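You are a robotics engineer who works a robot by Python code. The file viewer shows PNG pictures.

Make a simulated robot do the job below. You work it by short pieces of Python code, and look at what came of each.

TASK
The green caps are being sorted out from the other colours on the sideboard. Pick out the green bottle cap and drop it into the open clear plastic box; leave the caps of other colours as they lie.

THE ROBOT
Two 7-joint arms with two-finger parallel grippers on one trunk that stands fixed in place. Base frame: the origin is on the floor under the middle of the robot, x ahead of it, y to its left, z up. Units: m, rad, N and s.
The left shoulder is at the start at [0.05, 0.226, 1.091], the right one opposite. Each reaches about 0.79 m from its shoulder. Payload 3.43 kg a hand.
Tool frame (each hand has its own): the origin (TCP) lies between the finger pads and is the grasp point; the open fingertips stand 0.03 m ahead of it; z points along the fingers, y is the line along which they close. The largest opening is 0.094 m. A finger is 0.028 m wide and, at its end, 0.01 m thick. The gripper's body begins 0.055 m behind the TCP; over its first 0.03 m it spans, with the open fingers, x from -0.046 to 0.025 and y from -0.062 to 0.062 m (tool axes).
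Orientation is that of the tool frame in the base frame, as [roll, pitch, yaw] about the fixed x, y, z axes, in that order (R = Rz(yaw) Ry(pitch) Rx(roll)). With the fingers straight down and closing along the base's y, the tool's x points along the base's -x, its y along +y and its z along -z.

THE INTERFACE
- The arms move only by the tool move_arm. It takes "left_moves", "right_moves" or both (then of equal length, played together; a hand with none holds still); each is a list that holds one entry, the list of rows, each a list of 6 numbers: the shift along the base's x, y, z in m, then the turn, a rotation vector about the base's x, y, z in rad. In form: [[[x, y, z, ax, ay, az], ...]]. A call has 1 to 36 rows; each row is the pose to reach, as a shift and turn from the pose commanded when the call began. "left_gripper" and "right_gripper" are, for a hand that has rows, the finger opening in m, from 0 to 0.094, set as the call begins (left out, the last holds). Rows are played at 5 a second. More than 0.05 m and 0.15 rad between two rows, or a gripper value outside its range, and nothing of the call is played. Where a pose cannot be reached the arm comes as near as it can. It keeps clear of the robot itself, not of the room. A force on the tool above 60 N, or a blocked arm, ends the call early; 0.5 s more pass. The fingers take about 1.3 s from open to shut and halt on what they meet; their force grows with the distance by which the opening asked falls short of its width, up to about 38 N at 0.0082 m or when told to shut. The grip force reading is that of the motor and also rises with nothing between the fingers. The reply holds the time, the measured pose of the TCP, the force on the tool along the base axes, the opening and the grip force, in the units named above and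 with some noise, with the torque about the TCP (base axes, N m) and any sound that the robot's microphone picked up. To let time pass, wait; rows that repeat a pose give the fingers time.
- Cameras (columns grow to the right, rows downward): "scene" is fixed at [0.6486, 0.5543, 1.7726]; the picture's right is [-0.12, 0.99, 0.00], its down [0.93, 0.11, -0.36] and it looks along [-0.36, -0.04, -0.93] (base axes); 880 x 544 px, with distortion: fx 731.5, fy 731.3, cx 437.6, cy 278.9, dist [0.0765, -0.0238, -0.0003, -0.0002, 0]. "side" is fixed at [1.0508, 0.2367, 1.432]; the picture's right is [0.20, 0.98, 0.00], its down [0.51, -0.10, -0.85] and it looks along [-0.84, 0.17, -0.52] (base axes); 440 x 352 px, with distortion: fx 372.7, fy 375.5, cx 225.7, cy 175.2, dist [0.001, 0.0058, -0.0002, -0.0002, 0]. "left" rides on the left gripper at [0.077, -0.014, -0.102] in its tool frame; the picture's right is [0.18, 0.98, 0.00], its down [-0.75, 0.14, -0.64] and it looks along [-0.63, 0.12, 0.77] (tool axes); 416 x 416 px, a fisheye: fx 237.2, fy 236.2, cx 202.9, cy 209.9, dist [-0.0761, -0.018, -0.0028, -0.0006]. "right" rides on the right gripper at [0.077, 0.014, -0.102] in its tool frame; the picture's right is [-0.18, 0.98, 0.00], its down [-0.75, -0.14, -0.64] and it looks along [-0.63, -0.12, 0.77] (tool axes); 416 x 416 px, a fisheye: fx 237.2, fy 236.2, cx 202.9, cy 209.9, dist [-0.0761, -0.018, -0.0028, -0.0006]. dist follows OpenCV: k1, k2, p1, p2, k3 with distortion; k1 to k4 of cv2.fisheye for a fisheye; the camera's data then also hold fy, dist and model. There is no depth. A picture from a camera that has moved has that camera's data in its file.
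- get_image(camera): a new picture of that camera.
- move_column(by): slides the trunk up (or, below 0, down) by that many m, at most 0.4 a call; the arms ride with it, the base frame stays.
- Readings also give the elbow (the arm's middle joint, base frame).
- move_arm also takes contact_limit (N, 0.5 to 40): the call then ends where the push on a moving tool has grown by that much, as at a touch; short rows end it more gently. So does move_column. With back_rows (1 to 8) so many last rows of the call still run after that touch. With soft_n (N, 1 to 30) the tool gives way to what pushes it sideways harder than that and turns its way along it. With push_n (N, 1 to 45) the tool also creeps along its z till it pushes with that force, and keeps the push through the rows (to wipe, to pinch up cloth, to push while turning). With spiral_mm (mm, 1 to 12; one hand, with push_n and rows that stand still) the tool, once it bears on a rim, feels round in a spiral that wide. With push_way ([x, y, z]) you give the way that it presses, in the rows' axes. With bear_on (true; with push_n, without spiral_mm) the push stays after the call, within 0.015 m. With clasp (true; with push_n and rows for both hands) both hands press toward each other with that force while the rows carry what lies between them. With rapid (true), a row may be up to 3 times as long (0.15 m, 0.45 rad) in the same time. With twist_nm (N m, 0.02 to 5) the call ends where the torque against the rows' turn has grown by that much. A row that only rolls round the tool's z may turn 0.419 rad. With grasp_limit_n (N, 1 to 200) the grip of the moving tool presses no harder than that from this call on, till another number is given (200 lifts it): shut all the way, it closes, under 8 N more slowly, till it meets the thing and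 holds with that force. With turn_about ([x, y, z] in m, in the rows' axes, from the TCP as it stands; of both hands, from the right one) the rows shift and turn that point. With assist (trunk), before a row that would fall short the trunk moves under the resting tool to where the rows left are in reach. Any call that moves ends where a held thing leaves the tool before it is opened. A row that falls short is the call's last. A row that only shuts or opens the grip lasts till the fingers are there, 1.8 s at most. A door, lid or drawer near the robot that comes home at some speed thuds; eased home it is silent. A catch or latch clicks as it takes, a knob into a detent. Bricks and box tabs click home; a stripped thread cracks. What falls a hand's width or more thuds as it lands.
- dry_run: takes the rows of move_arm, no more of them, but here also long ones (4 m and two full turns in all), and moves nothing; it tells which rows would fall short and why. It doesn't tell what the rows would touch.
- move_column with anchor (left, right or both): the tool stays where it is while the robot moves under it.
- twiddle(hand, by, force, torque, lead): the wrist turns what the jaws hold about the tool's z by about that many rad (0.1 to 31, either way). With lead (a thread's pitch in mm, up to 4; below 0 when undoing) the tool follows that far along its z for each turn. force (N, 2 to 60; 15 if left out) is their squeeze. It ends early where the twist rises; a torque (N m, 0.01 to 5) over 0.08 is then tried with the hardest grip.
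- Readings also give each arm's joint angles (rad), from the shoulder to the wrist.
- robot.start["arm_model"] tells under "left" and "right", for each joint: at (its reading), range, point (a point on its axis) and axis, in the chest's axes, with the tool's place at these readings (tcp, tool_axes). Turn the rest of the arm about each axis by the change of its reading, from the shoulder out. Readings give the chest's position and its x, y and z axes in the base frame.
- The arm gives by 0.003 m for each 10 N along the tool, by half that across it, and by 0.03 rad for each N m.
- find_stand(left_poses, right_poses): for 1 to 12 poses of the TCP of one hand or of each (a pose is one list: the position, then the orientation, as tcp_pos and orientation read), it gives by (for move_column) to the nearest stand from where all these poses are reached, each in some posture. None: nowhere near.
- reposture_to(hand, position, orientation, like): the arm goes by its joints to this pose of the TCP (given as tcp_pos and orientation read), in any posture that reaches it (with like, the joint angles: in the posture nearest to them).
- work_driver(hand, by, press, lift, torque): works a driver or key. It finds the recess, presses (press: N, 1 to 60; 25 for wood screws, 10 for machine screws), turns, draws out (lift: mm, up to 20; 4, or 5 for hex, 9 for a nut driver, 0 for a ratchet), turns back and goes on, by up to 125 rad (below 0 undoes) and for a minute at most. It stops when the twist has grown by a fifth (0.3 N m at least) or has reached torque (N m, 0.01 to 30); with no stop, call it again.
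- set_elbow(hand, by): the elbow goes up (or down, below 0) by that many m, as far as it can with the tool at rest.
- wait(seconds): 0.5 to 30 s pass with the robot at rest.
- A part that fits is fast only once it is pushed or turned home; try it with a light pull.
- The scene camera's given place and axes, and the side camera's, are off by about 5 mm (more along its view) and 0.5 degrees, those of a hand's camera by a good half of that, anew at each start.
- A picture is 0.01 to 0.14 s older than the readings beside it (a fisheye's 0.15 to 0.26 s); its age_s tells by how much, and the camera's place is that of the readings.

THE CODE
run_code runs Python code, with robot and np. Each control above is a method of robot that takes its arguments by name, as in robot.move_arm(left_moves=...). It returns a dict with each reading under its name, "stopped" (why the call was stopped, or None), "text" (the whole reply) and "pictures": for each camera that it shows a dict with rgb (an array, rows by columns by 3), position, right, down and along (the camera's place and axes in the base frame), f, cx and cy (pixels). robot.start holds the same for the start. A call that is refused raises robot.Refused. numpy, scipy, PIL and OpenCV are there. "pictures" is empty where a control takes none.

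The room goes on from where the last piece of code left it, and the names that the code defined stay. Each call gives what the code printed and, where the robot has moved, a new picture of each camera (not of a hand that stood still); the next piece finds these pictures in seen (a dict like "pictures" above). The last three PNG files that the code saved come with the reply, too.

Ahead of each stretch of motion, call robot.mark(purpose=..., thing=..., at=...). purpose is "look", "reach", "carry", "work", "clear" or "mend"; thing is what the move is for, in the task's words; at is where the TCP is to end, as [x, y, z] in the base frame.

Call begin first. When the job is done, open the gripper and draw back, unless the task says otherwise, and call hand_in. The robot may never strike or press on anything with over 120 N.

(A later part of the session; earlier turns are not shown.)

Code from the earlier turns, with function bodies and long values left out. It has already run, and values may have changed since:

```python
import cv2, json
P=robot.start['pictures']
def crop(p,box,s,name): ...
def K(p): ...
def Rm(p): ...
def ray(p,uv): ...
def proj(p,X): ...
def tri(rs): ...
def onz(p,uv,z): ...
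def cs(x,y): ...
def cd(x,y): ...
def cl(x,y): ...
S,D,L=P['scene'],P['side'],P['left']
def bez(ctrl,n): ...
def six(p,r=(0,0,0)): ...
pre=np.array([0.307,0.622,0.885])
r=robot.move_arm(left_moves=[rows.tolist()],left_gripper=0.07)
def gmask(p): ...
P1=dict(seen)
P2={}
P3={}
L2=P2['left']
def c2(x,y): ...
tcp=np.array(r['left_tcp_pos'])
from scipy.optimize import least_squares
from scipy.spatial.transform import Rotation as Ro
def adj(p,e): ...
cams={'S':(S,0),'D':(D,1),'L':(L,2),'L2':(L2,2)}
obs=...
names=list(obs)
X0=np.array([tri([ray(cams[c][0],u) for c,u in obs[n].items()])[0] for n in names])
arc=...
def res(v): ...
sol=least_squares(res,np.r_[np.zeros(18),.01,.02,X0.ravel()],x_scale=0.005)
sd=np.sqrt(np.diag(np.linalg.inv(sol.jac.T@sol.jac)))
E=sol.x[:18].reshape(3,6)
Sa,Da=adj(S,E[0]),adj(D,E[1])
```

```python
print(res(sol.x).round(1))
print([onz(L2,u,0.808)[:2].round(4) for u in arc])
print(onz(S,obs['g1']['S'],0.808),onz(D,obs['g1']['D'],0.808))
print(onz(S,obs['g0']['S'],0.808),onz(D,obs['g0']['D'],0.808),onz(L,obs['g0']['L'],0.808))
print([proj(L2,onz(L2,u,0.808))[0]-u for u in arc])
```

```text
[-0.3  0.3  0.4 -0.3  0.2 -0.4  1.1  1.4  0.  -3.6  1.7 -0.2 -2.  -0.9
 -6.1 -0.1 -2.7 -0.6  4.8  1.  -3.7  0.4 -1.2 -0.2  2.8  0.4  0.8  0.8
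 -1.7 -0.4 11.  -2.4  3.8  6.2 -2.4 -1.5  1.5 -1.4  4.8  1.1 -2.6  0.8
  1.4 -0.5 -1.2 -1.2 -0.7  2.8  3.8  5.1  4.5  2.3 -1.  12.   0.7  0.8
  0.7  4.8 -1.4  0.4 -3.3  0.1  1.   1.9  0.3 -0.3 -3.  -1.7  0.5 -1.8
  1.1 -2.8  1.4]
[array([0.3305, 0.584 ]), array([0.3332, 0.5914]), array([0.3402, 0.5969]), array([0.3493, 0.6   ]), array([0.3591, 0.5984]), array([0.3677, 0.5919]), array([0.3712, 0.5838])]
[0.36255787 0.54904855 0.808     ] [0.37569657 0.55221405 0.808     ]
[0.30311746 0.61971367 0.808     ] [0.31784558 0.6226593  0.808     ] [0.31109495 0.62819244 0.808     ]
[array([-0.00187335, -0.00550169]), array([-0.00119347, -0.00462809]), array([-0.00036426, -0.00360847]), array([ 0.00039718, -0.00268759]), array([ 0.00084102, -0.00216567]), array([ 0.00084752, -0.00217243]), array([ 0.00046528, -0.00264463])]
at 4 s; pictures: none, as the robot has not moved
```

```python
robot.mark(purpose='look',thing='green bottle cap',at=pre.tolist())
w=robot.wait(seconds=0.5);print(w['text'])
P4={}
for k in ['scene','side','left']:
    P4[k]=robot.get_image(camera=k)['pictures'][k]
    print(k,gmask(P3[k]),gmask(P4[k]))
crop(P4['scene'],(420,270,570,380),7,'a.png')
crop(P4['side'],(275,190,345,255),14,'b.png')
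crop(P4['left'],(80,135,200,255),8,'c.png')
```

```text
clock: 4.3
left_tcp_pos: [0.3064, 0.6221, 0.8847]
left_orientation: [3.141, 0.001, -3.14]
left_contact_force: [0.3, 0.3, -0.1]
left_mean force: [-0.28, 0.2, -0.28]
left_wrist_torque: [0.01, -0.02, 0.03]
left_finger_gap: 0.0698
left_finger_force: 0.1
left_joint angles: [0.527, 1.789, -0.812, 1.459, 1.796, -1.323, -0.276]
left_elbow: [0.0364, 0.5254, 1.1407]
right_tcp_pos: [0.4068, 0.0383, 1.0904]
right_orientation: [3.141, 0.001, -3.141]
right_contact_force: [0.9, -0.4, -0.4]
right_mean force: [0.09, -0.46, 0.05]
right_wrist_torque: [0.0, -0.01, 0.0]
right_finger_gap: 0.0942
right_finger_force: 0.0
right_joint angles: [1.857, 0.082, -1.304, 1.398, -1.325, 1.895, -1.747]
right_elbow: [0.3403, -0.2305, 1.1839]
trunk travel left (down, up): [-0.119, 0.148]
chest position: [-0.0005, 0.0005, 1.0917]
chest axes: [[1.0, 0.0, 0.0], [0.0, 1.0, 0.0], [0.0, 0.0, 1.0]]
scene [(array([459. , 339.4]), array([444, 325,  31,  30, 736], dtype=int32))] [(array([459. , 339.4]), array([444, 325,  31,  30, 735], dtype=int32))]
side [(array([295.6, 237.3]), array([288, 231,  17,  14, 186], dtype=int32))] [(array([295.5, 237.4]), array([288, 231,  17,  14, 183], dtype=int32))]
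left [(array([157.9, 180.8]), array([147, 161,  23,  38, 593], dtype=int32))] [(array([106. , 185.8]), array([101, 176,  11,  20, 120], dtype=int32))]
at 4 s; pictures: scene, side, a.png, b.png, c.png
```

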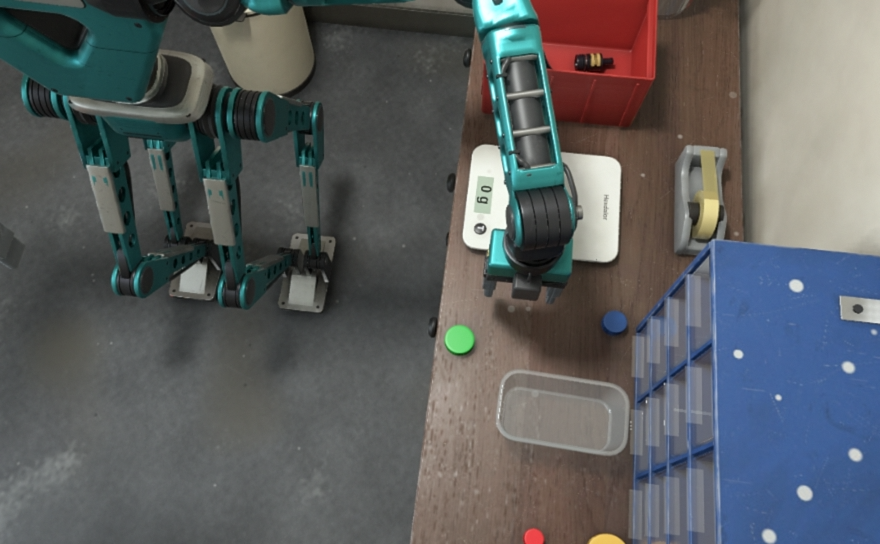

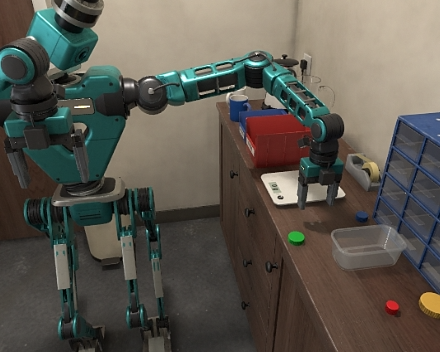

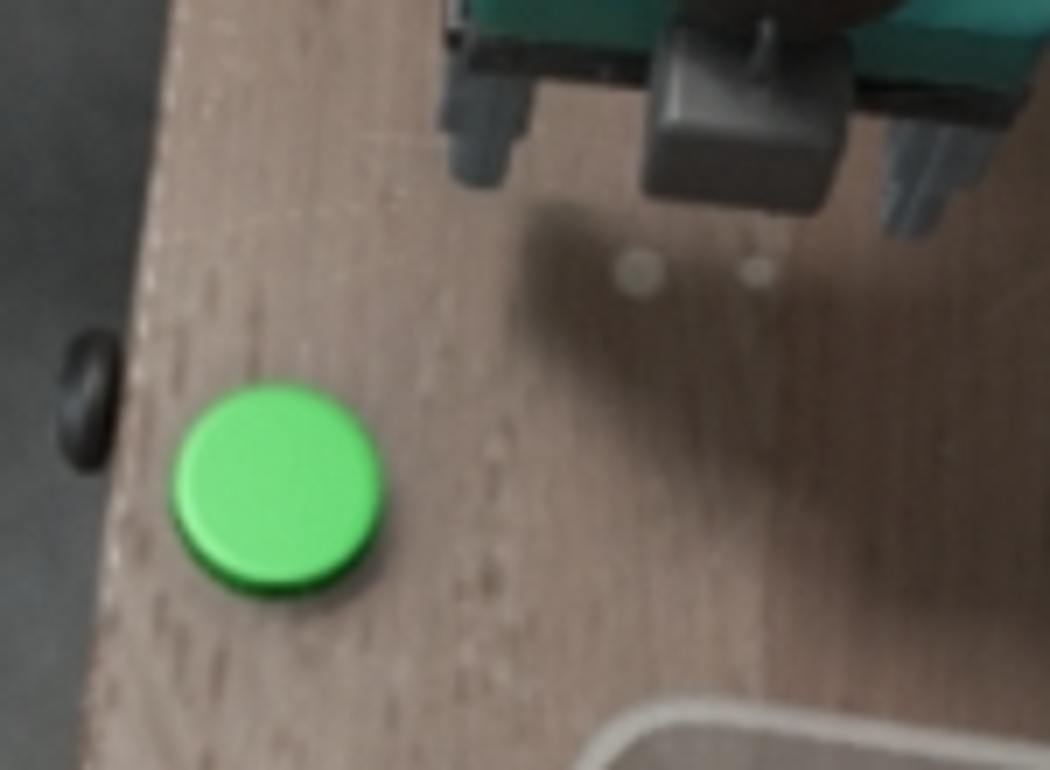

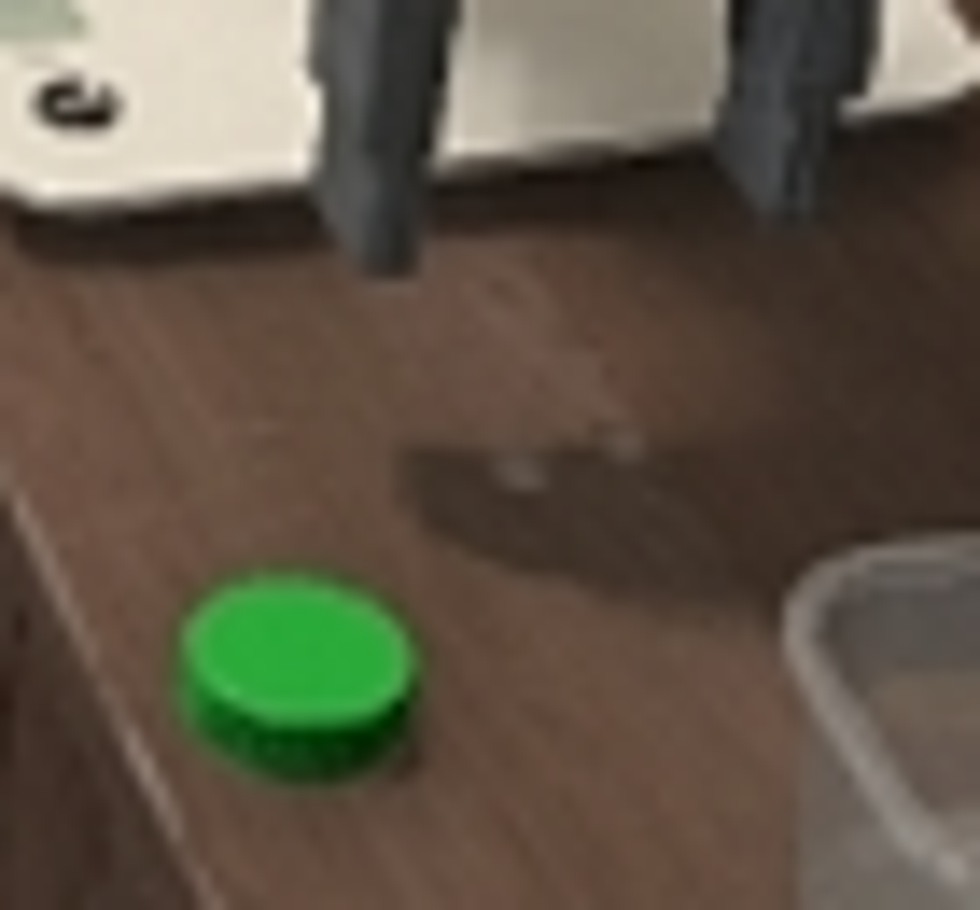

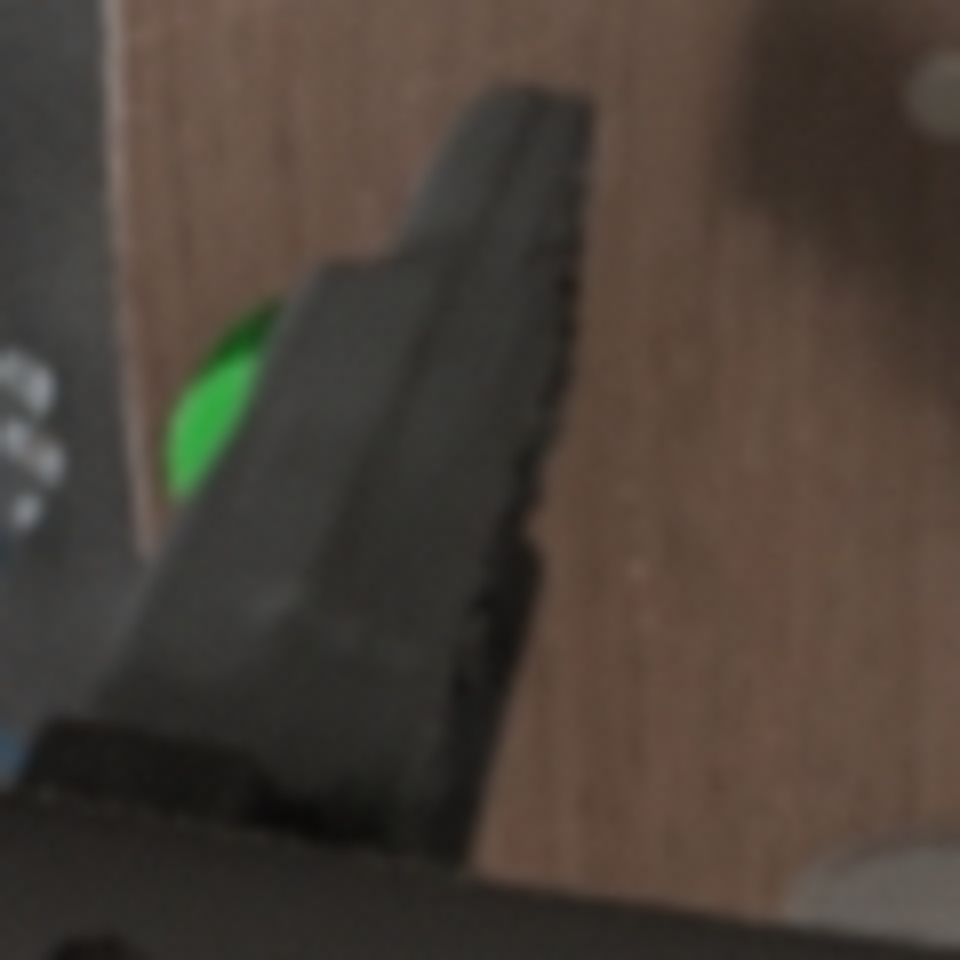

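```python
arc=[(80+(x+.5)/8-.5,135+(y+.5)/8-.5) for x,y in [(258,352),(212,370),(180,405),(167,450),(174,495)]]
sol=least_squares(res,np.r_[np.zeros(18),.01,.02,X0.ravel()],x_scale=0.005)
sd=np.sqrt(np.diag(np.linalg.inv(sol.jac.T@sol.jac)))
print(sol.cost,sol.x[:18].reshape(3,6).round(4),sol.x[18:20]);print(res(sol.x).round(1))
for n,x,s in zip(names,sol.x[20:].reshape(-1,3),sd[20:].reshape(-1,3)): print(n,x.round(4),s.round(4))
E=sol.x[:18].reshape(3,6);Sa,Da=adj(S,E[0]),adj(D,E[1])
for z in [0.84,0.85,.86]:
    print(z,[onz(Sa,cs(*u),z)[:2].round(3) for u in [(235,572),(820,660),(805,950),(208,868)]],[onz(Da,cd(*u),z)[:2].round(3) for u in [(320,308),(650,274),(748,405),(395,442)]])
```

```text
8.49411178389309 [[-0.      0.0017  0.005  -0.0051  0.0013  0.003 ]
 [-0.0008 -0.0013  0.0032  0.0045 -0.0015  0.0014]
 [-0.0039 -0.001   0.003  -0.0005  0.0013 -0.0008]] [0.01322753 0.02042521]
[ 0.1  0.1 -0.3 -0.1  0.  -0.  -0.4  0.4  0.1 -0.3  0.3  0.2  0.2 -0.2
  0.5  0.2 -0.7 -0.2 -0.1 -0.   0.5 -0.1 -0.1  0.2 -0.3  0.   0.1  0.1
 -0.2 -0.1 -0.1 -0.2 -0.1  0.2  0.7 -0.3  1.4  0.1  0.3  0.4 -1.9 -0.4
  0.9  0.2 -0.7 -0.6 -0.1  0.2  0.2  0.2 -0.1  0.3  0.6 -0.   0.4  0.7
 -0.9  0.2  0.5 -0.2 -0.3  0.5  0.7 -0.3  0.2 -1.6 -0.4  0.7 -0.1  0.3
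 -0.2]
g0 [0.3116 0.6209 0.8112] [0.0009 0.0007 0.002 ]
blue [0.3208 0.7578 0.8127] [0.0007 0.001  0.0018]
s1 [0.314  0.6173 0.7979] [0.0006 0.0006 0.0018]
s2 [0.3111 0.6407 0.7984] [0.0006 0.0006 0.0018]
red [0.6086 0.6683 0.8116] [0.0017 0.0014 0.003 ]
g1 [0.3699 0.5506 0.8109] [0.0008 0.0007 0.0017]
0.84 [array([0.418, 0.616]), array([0.423, 0.766]), array([0.496, 0.764]), array([0.494, 0.616])] [array([0.401, 0.632]), array([0.408, 0.776]), array([0.488, 0.769]), array([0.48 , 0.626])]
0.85 [array([0.421, 0.616]), array([0.425, 0.764]), array([0.497, 0.762]), array([0.496, 0.615])] [array([0.412, 0.625]), array([0.419, 0.767]), array([0.497, 0.76 ]), array([0.489, 0.619])]
0.86 [array([0.423, 0.615]), array([0.427, 0.761]), array([0.499, 0.759]), array([0.497, 0.615])] [array([0.423, 0.618]), array([0.43 , 0.758]), array([0.507, 0.751]), array([0.499, 0.613])]
at 4 s; pictures: none, as the robot has not moved
```

```python
gp=np.array([0.3703,0.5506,0.8315])
top=[gp[0],gp[1],0.882]
rows=bez([six(pre),six(top),six(top),six(gp)],9)
robot.mark(purpose='reach',thing='green bottle cap',at=gp.tolist())
r=robot.move_arm(left_moves=[rows.tolist()])
def show(r): print({k:r[k] for k in r if k.startswith('left_') or k in('stopped','clock')},[l for l in r['text'].splitlines() if 'sound' in l or 'heard' in l])
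show(r)
```

```text
{'stopped': None, 'clock': 6.4, 'left_tcp_pos': [0.3705, 0.5515, 0.8307], 'left_orientation': [3.141, 0.001, -3.14], 'left_contact_force': [-0.1, 0.1, 0.6], 'left_wrist_torque': [0.03, 0.0, 0.04], 'left_finger_gap': 0.0698, 'left_finger_force': 0.0, 'left_joint angles': [0.503, 1.499, -0.661, 1.513, 1.517, -1.408, -0.012], 'left_elbow': [0.0799, 0.5268, 1.0726]} []
at 6 s; pictures: scene, left, side
```

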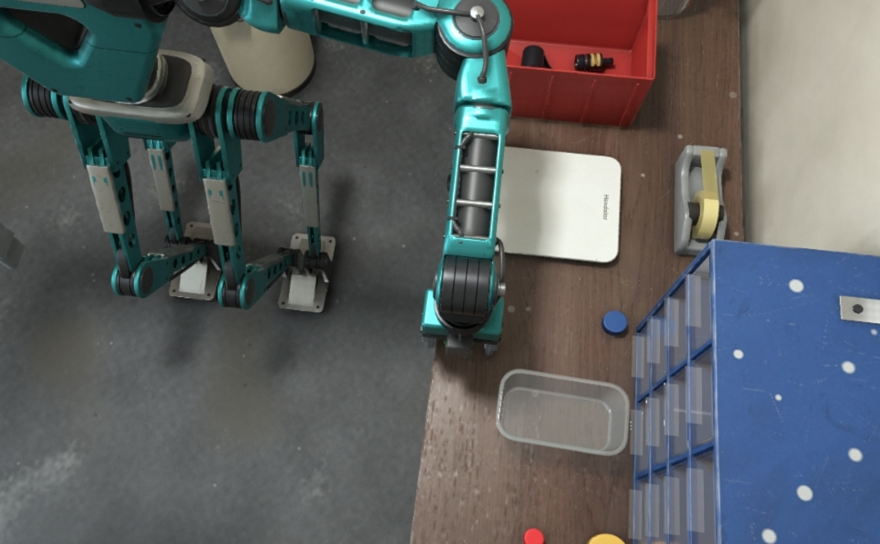

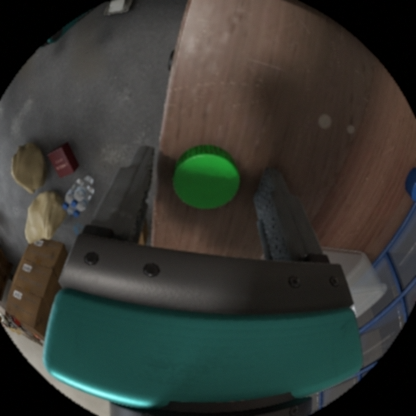

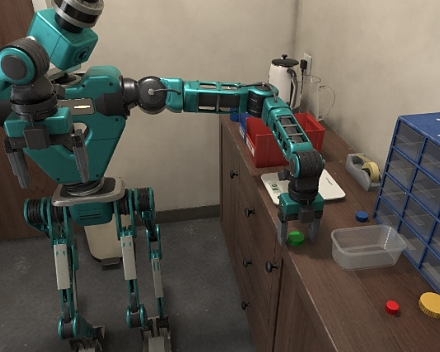

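```python
r=robot.move_arm(left_moves=[[[0]*6]],left_gripper=0.0,grasp_limit_n=15)
show(r)
```

```text
{'stopped': None, 'clock': 8.6, 'left_tcp_pos': [0.3704, 0.5516, 0.8304], 'left_orientation': [3.141, 0.001, -3.14], 'left_contact_force': [-0.2, 0.2, -0.7], 'left_mean force': [-0.02, -0.11, 0.02], 'left_wrist_torque': [0.02, -0.01, 0.0], 'left_finger_gap': 0.0403, 'left_finger_force': 14.2, 'left_joint angles': [0.503, 1.499, -0.661, 1.513, 1.517, -1.408, -0.012], 'left_elbow': [0.0799, 0.5268, 1.0726]} []
at 9 s; pictures: scene, left, side
```

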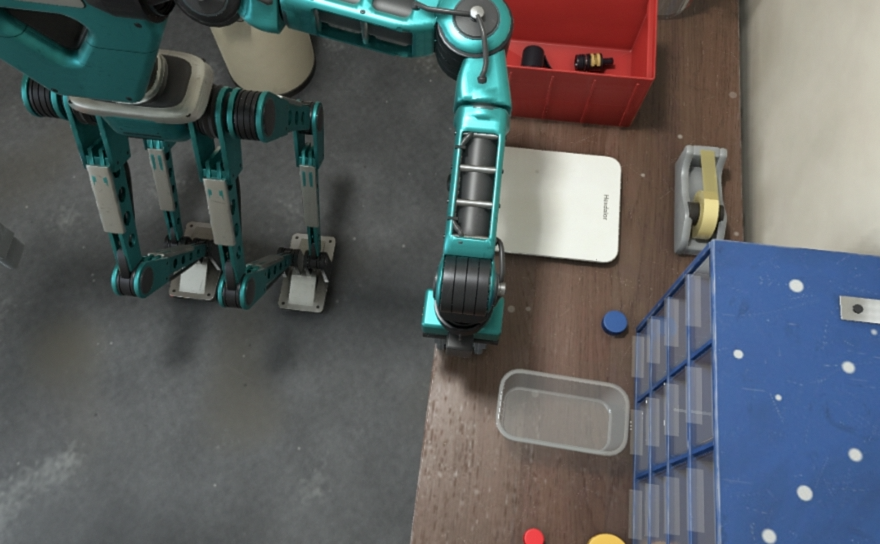

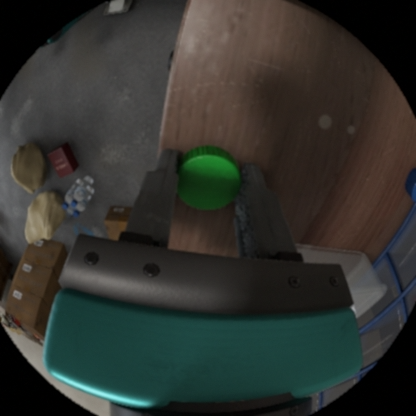

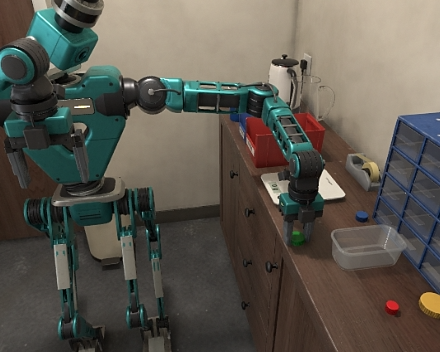

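```python
dp=np.array([0.460,0.681,0.853]);tl=(0.2,0,0)
up=[gp[0],gp[1],0.94];ov=[dp[0],dp[1]-0.004,0.94]
rows=bez([six(gp),six(up),six(up),six(ov,tl),six(ov,tl),six(dp,tl)],17)
print((rows[:,:3]+gp).round(3))
# rim clearance of tips and cap
rim=np.array([[x,y,0.856] for x in np.linspace(.415,.505,30) for y in (.61,.768)]+[[x,y,0.856] for y in np.linspace(.61,.768,50) for x in (.417,.503)])
body=np.array([[a,b,c] for a in(-.014,0,.014) for b in (-.033,.033) for c in(-.03,-.015,0,.02)]+[[.021*np.cos(a),.021*np.sin(a),c] for a in np.linspace(0,6.28,16) for c in(-.033,-.02)])
dense=np.array([np.interp(np.linspace(0,16,120),np.arange(17),rows[:,k]) for k in range(6)]).T
cl_=min(np.linalg.norm((Ro.from_rotvec(q[3:]).apply(body)+gp+q[:3])[:,None]-rim,axis=2).min() for q in dense)
t=robot.dry_run(left_moves=[rows.tolist()])['text'];print(cl_,t)
if cl_>0.015 and 'every row' in t:
    robot.mark(purpose='carry',thing='green bottle cap',at=dp.tolist())
    r=robot.move_arm(left_moves=[rows.tolist()]);show(r)
```

```text
[[0.37  0.551 0.834]
 [0.37  0.551 0.843]
 [0.37  0.551 0.855]
 [0.371 0.551 0.872]
 [0.373 0.554 0.891]
 [0.378 0.562 0.911]
 [0.389 0.577 0.925]
 [0.403 0.597 0.932]
 [0.418 0.618 0.934]
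 [0.432 0.638 0.932]
 [0.445 0.657 0.925]
 [0.455 0.671 0.911]
 [0.459 0.677 0.893]
 [0.46  0.68  0.877]
 [0.46  0.68  0.864]
 [0.46  0.681 0.856]
 [0.46  0.681 0.853]]
0.02151271417031942 every row is in reach
{'stopped': None, 'clock': 12.3, 'left_tcp_pos': [0.4589, 0.6812, 0.8528], 'left_orientation': [2.941, 0.006, -3.137], 'left_contact_force': [0.0, 0.2, 0.3], 'left_wrist_torque': [0.0, 0.02, 0.01], 'left_finger_gap': 0.04, 'left_finger_force': 14.5, 'left_joint angles': [1.147, 0.979, -0.658, 0.538, 0.812, -1.524, -0.567], 'left_elbow': [0.2181, 0.4713, 1.0327]} []
at 12 s; pictures: scene, left, side
```

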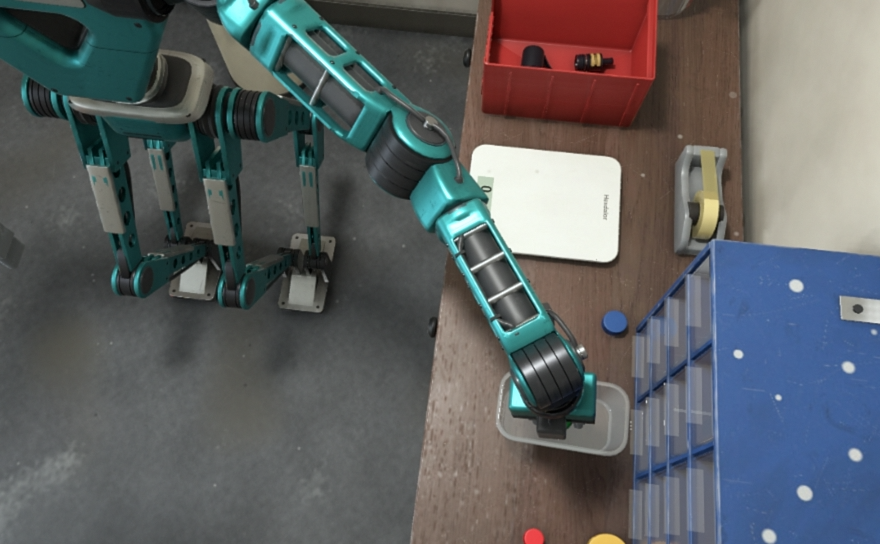

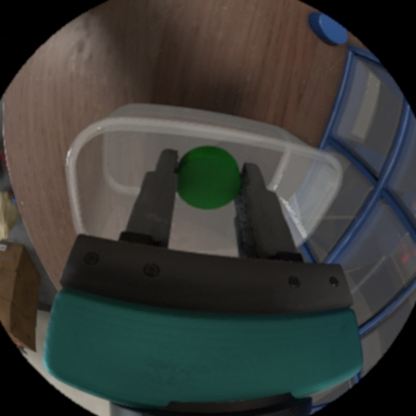

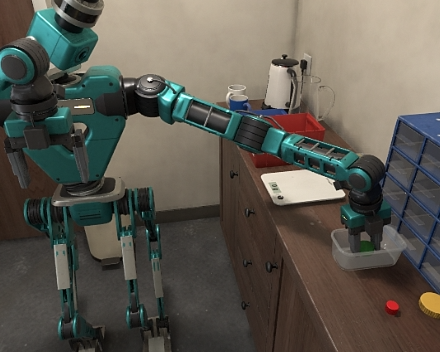

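```python
end=np.array([0.38,0.55,1.01])
rows=bez([six(dp),six([0.459,0.675,0.95]),six([0.452,0.665,0.98]),six(end,(-0.2,0,0))],11)
t=robot.dry_run(left_moves=[rows.tolist()])['text'];print(t,(rows[:,:3]+dp).round(3))
robot.mark(purpose='clear',thing='green bottle cap',at=end.tolist())
r=robot.move_arm(left_moves=[[[0]*6]],left_gripper=0.06);show(r)
if 'every row' in t and r['left_finger_gap']>0.05:
    r=robot.move_arm(left_moves=[rows.tolist()]);show(r)
    crop(robot.get_image(camera='scene')['pictures']['scene'],(460,260,680,480),5,'a.png')
    crop(robot.get_image(camera='side')['pictures']['side'],(280,180,440,320),6,'b.png')
```

```text
every row is in reach [[0.46  0.681 0.859]
 [0.46  0.679 0.875]
 [0.459 0.677 0.898]
 [0.455 0.671 0.926]
 [0.447 0.658 0.955]
 [0.434 0.636 0.976]
 [0.418 0.611 0.99 ]
 [0.403 0.587 0.999]
 [0.391 0.568 1.005]
 [0.383 0.555 1.009]
 [0.38  0.55  1.01 ]]
{'stopped': None, 'clock': 13.1, 'left_tcp_pos': [0.4589, 0.6812, 0.8528], 'left_orientation': [2.941, 0.006, -3.137], 'left_contact_force': [-0.3, -0.1, -0.6], 'left_mean force': [0.15, 0.18, -0.22], 'left_wrist_torque': [0.02, -0.03, -0.03], 'left_finger_gap': 0.0603, 'left_finger_force': 0.1, 'left_joint angles': [1.147, 0.979, -0.658, 0.538, 0.813, -1.524, -0.567], 'left_elbow': [0.2181, 0.4713, 1.0327]} []
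{'stopped': None, 'clock': 15.8, 'left_tcp_pos': [0.3788, 0.5502, 1.0124], 'left_orientation': [-3.14, -0.001, -3.14], 'left_contact_force': [0.4, -0.3, 0.2], 'left_wrist_torque': [-0.02, 0.02, -0.04], 'left_finger_gap': 0.0603, 'left_finger_force': 0.0, 'left_joint angles': [1.119, 1.403, -0.667, 1.442, 1.429, -2.012, -0.028], 'left_elbow': [0.111, 0.5224, 1.0805]} []
at 16 s; pictures: scene, left, side, a.png, b.png
```

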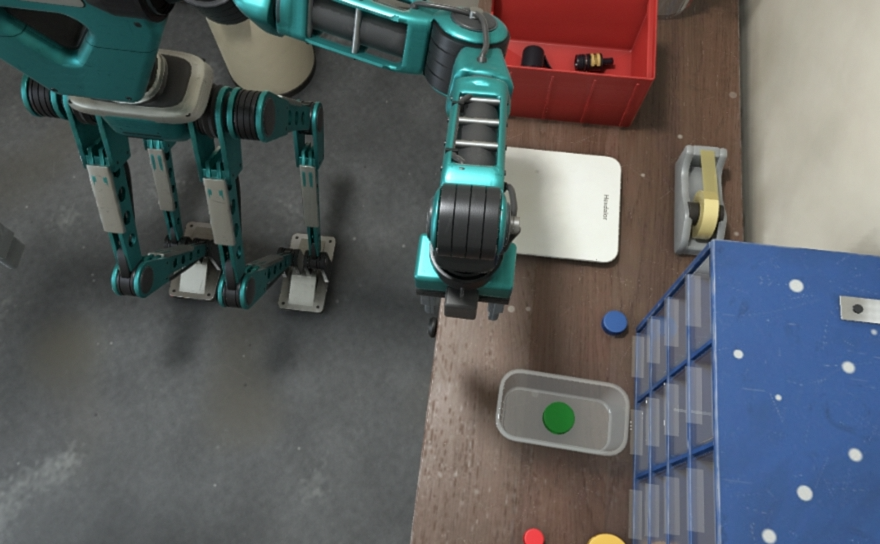

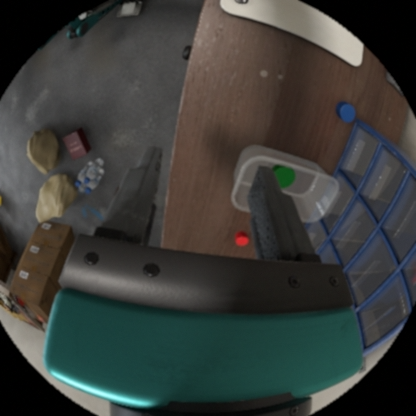

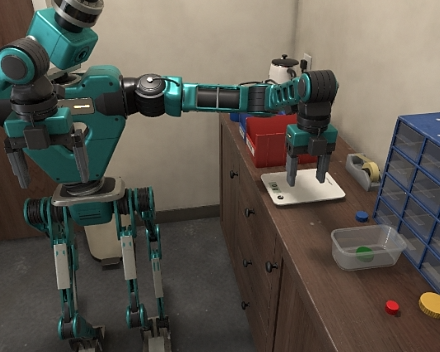

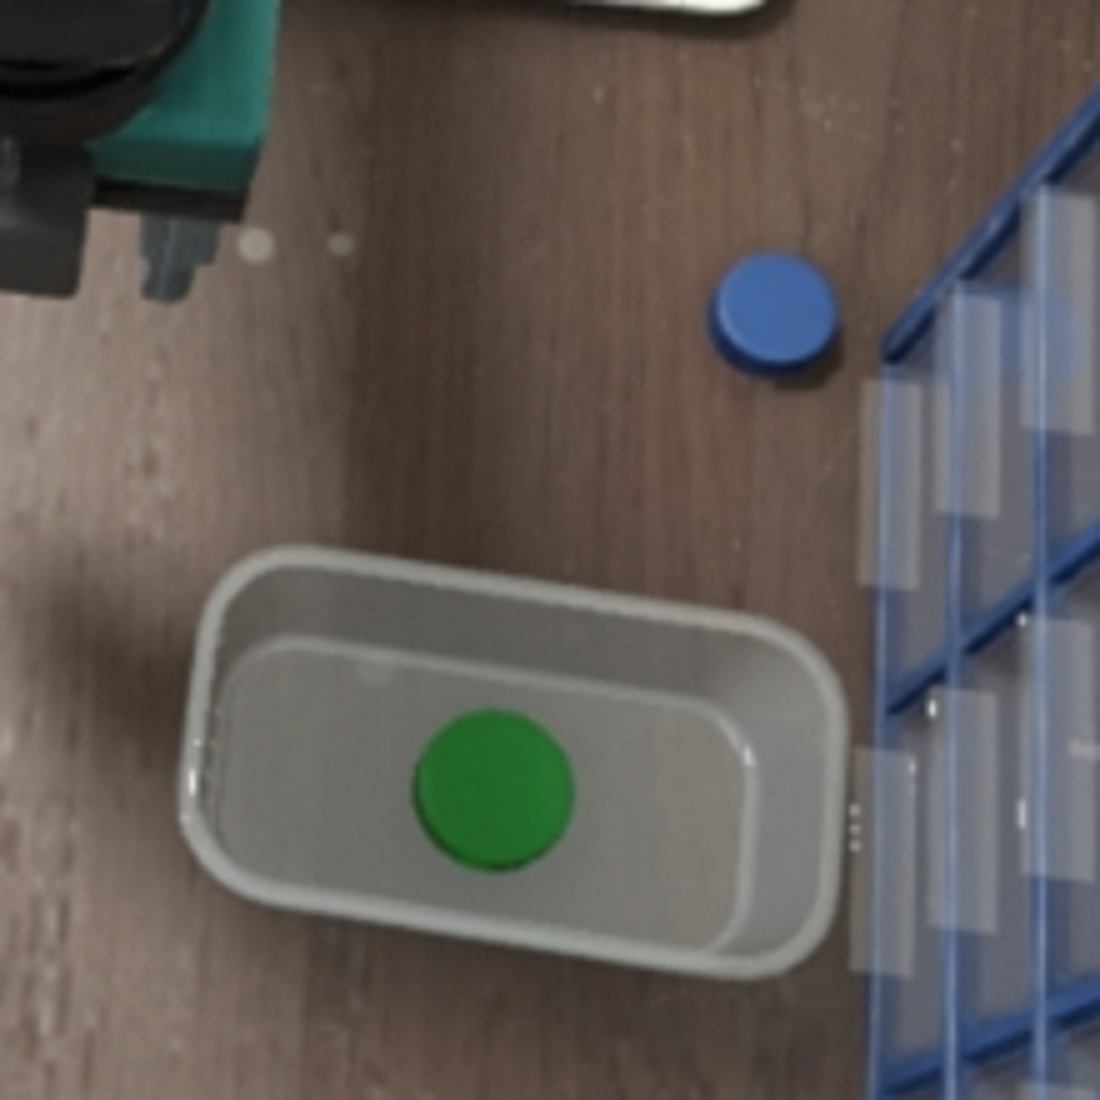

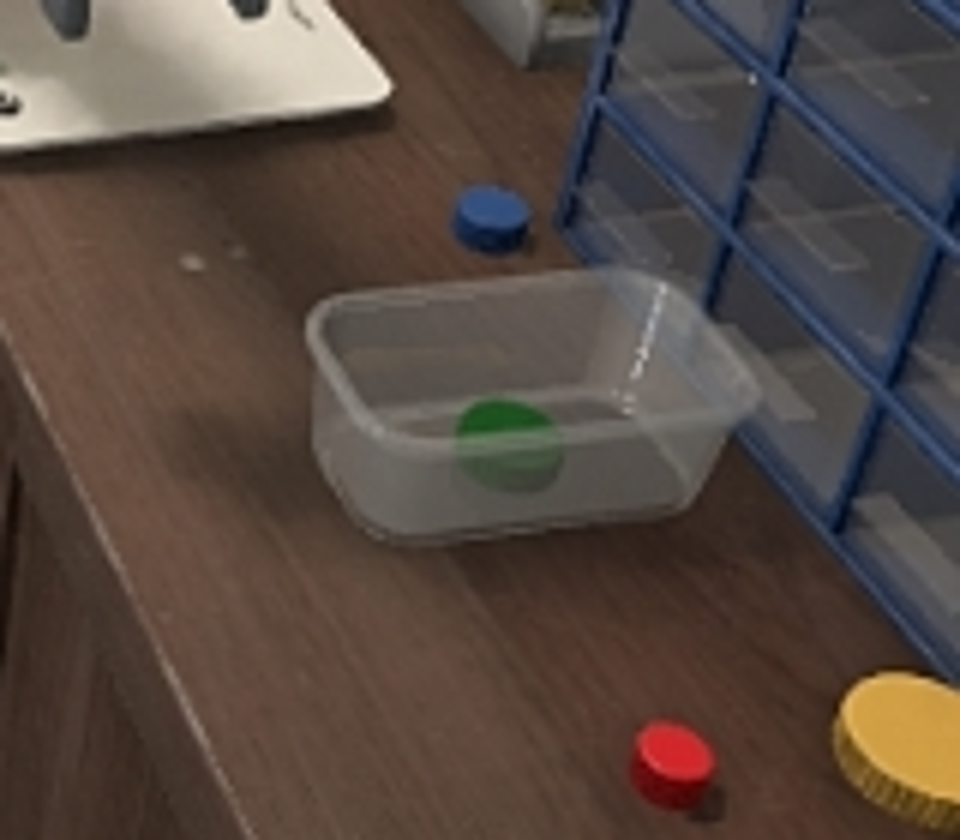

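Request:
hand_in()

```text
Handed in.
```

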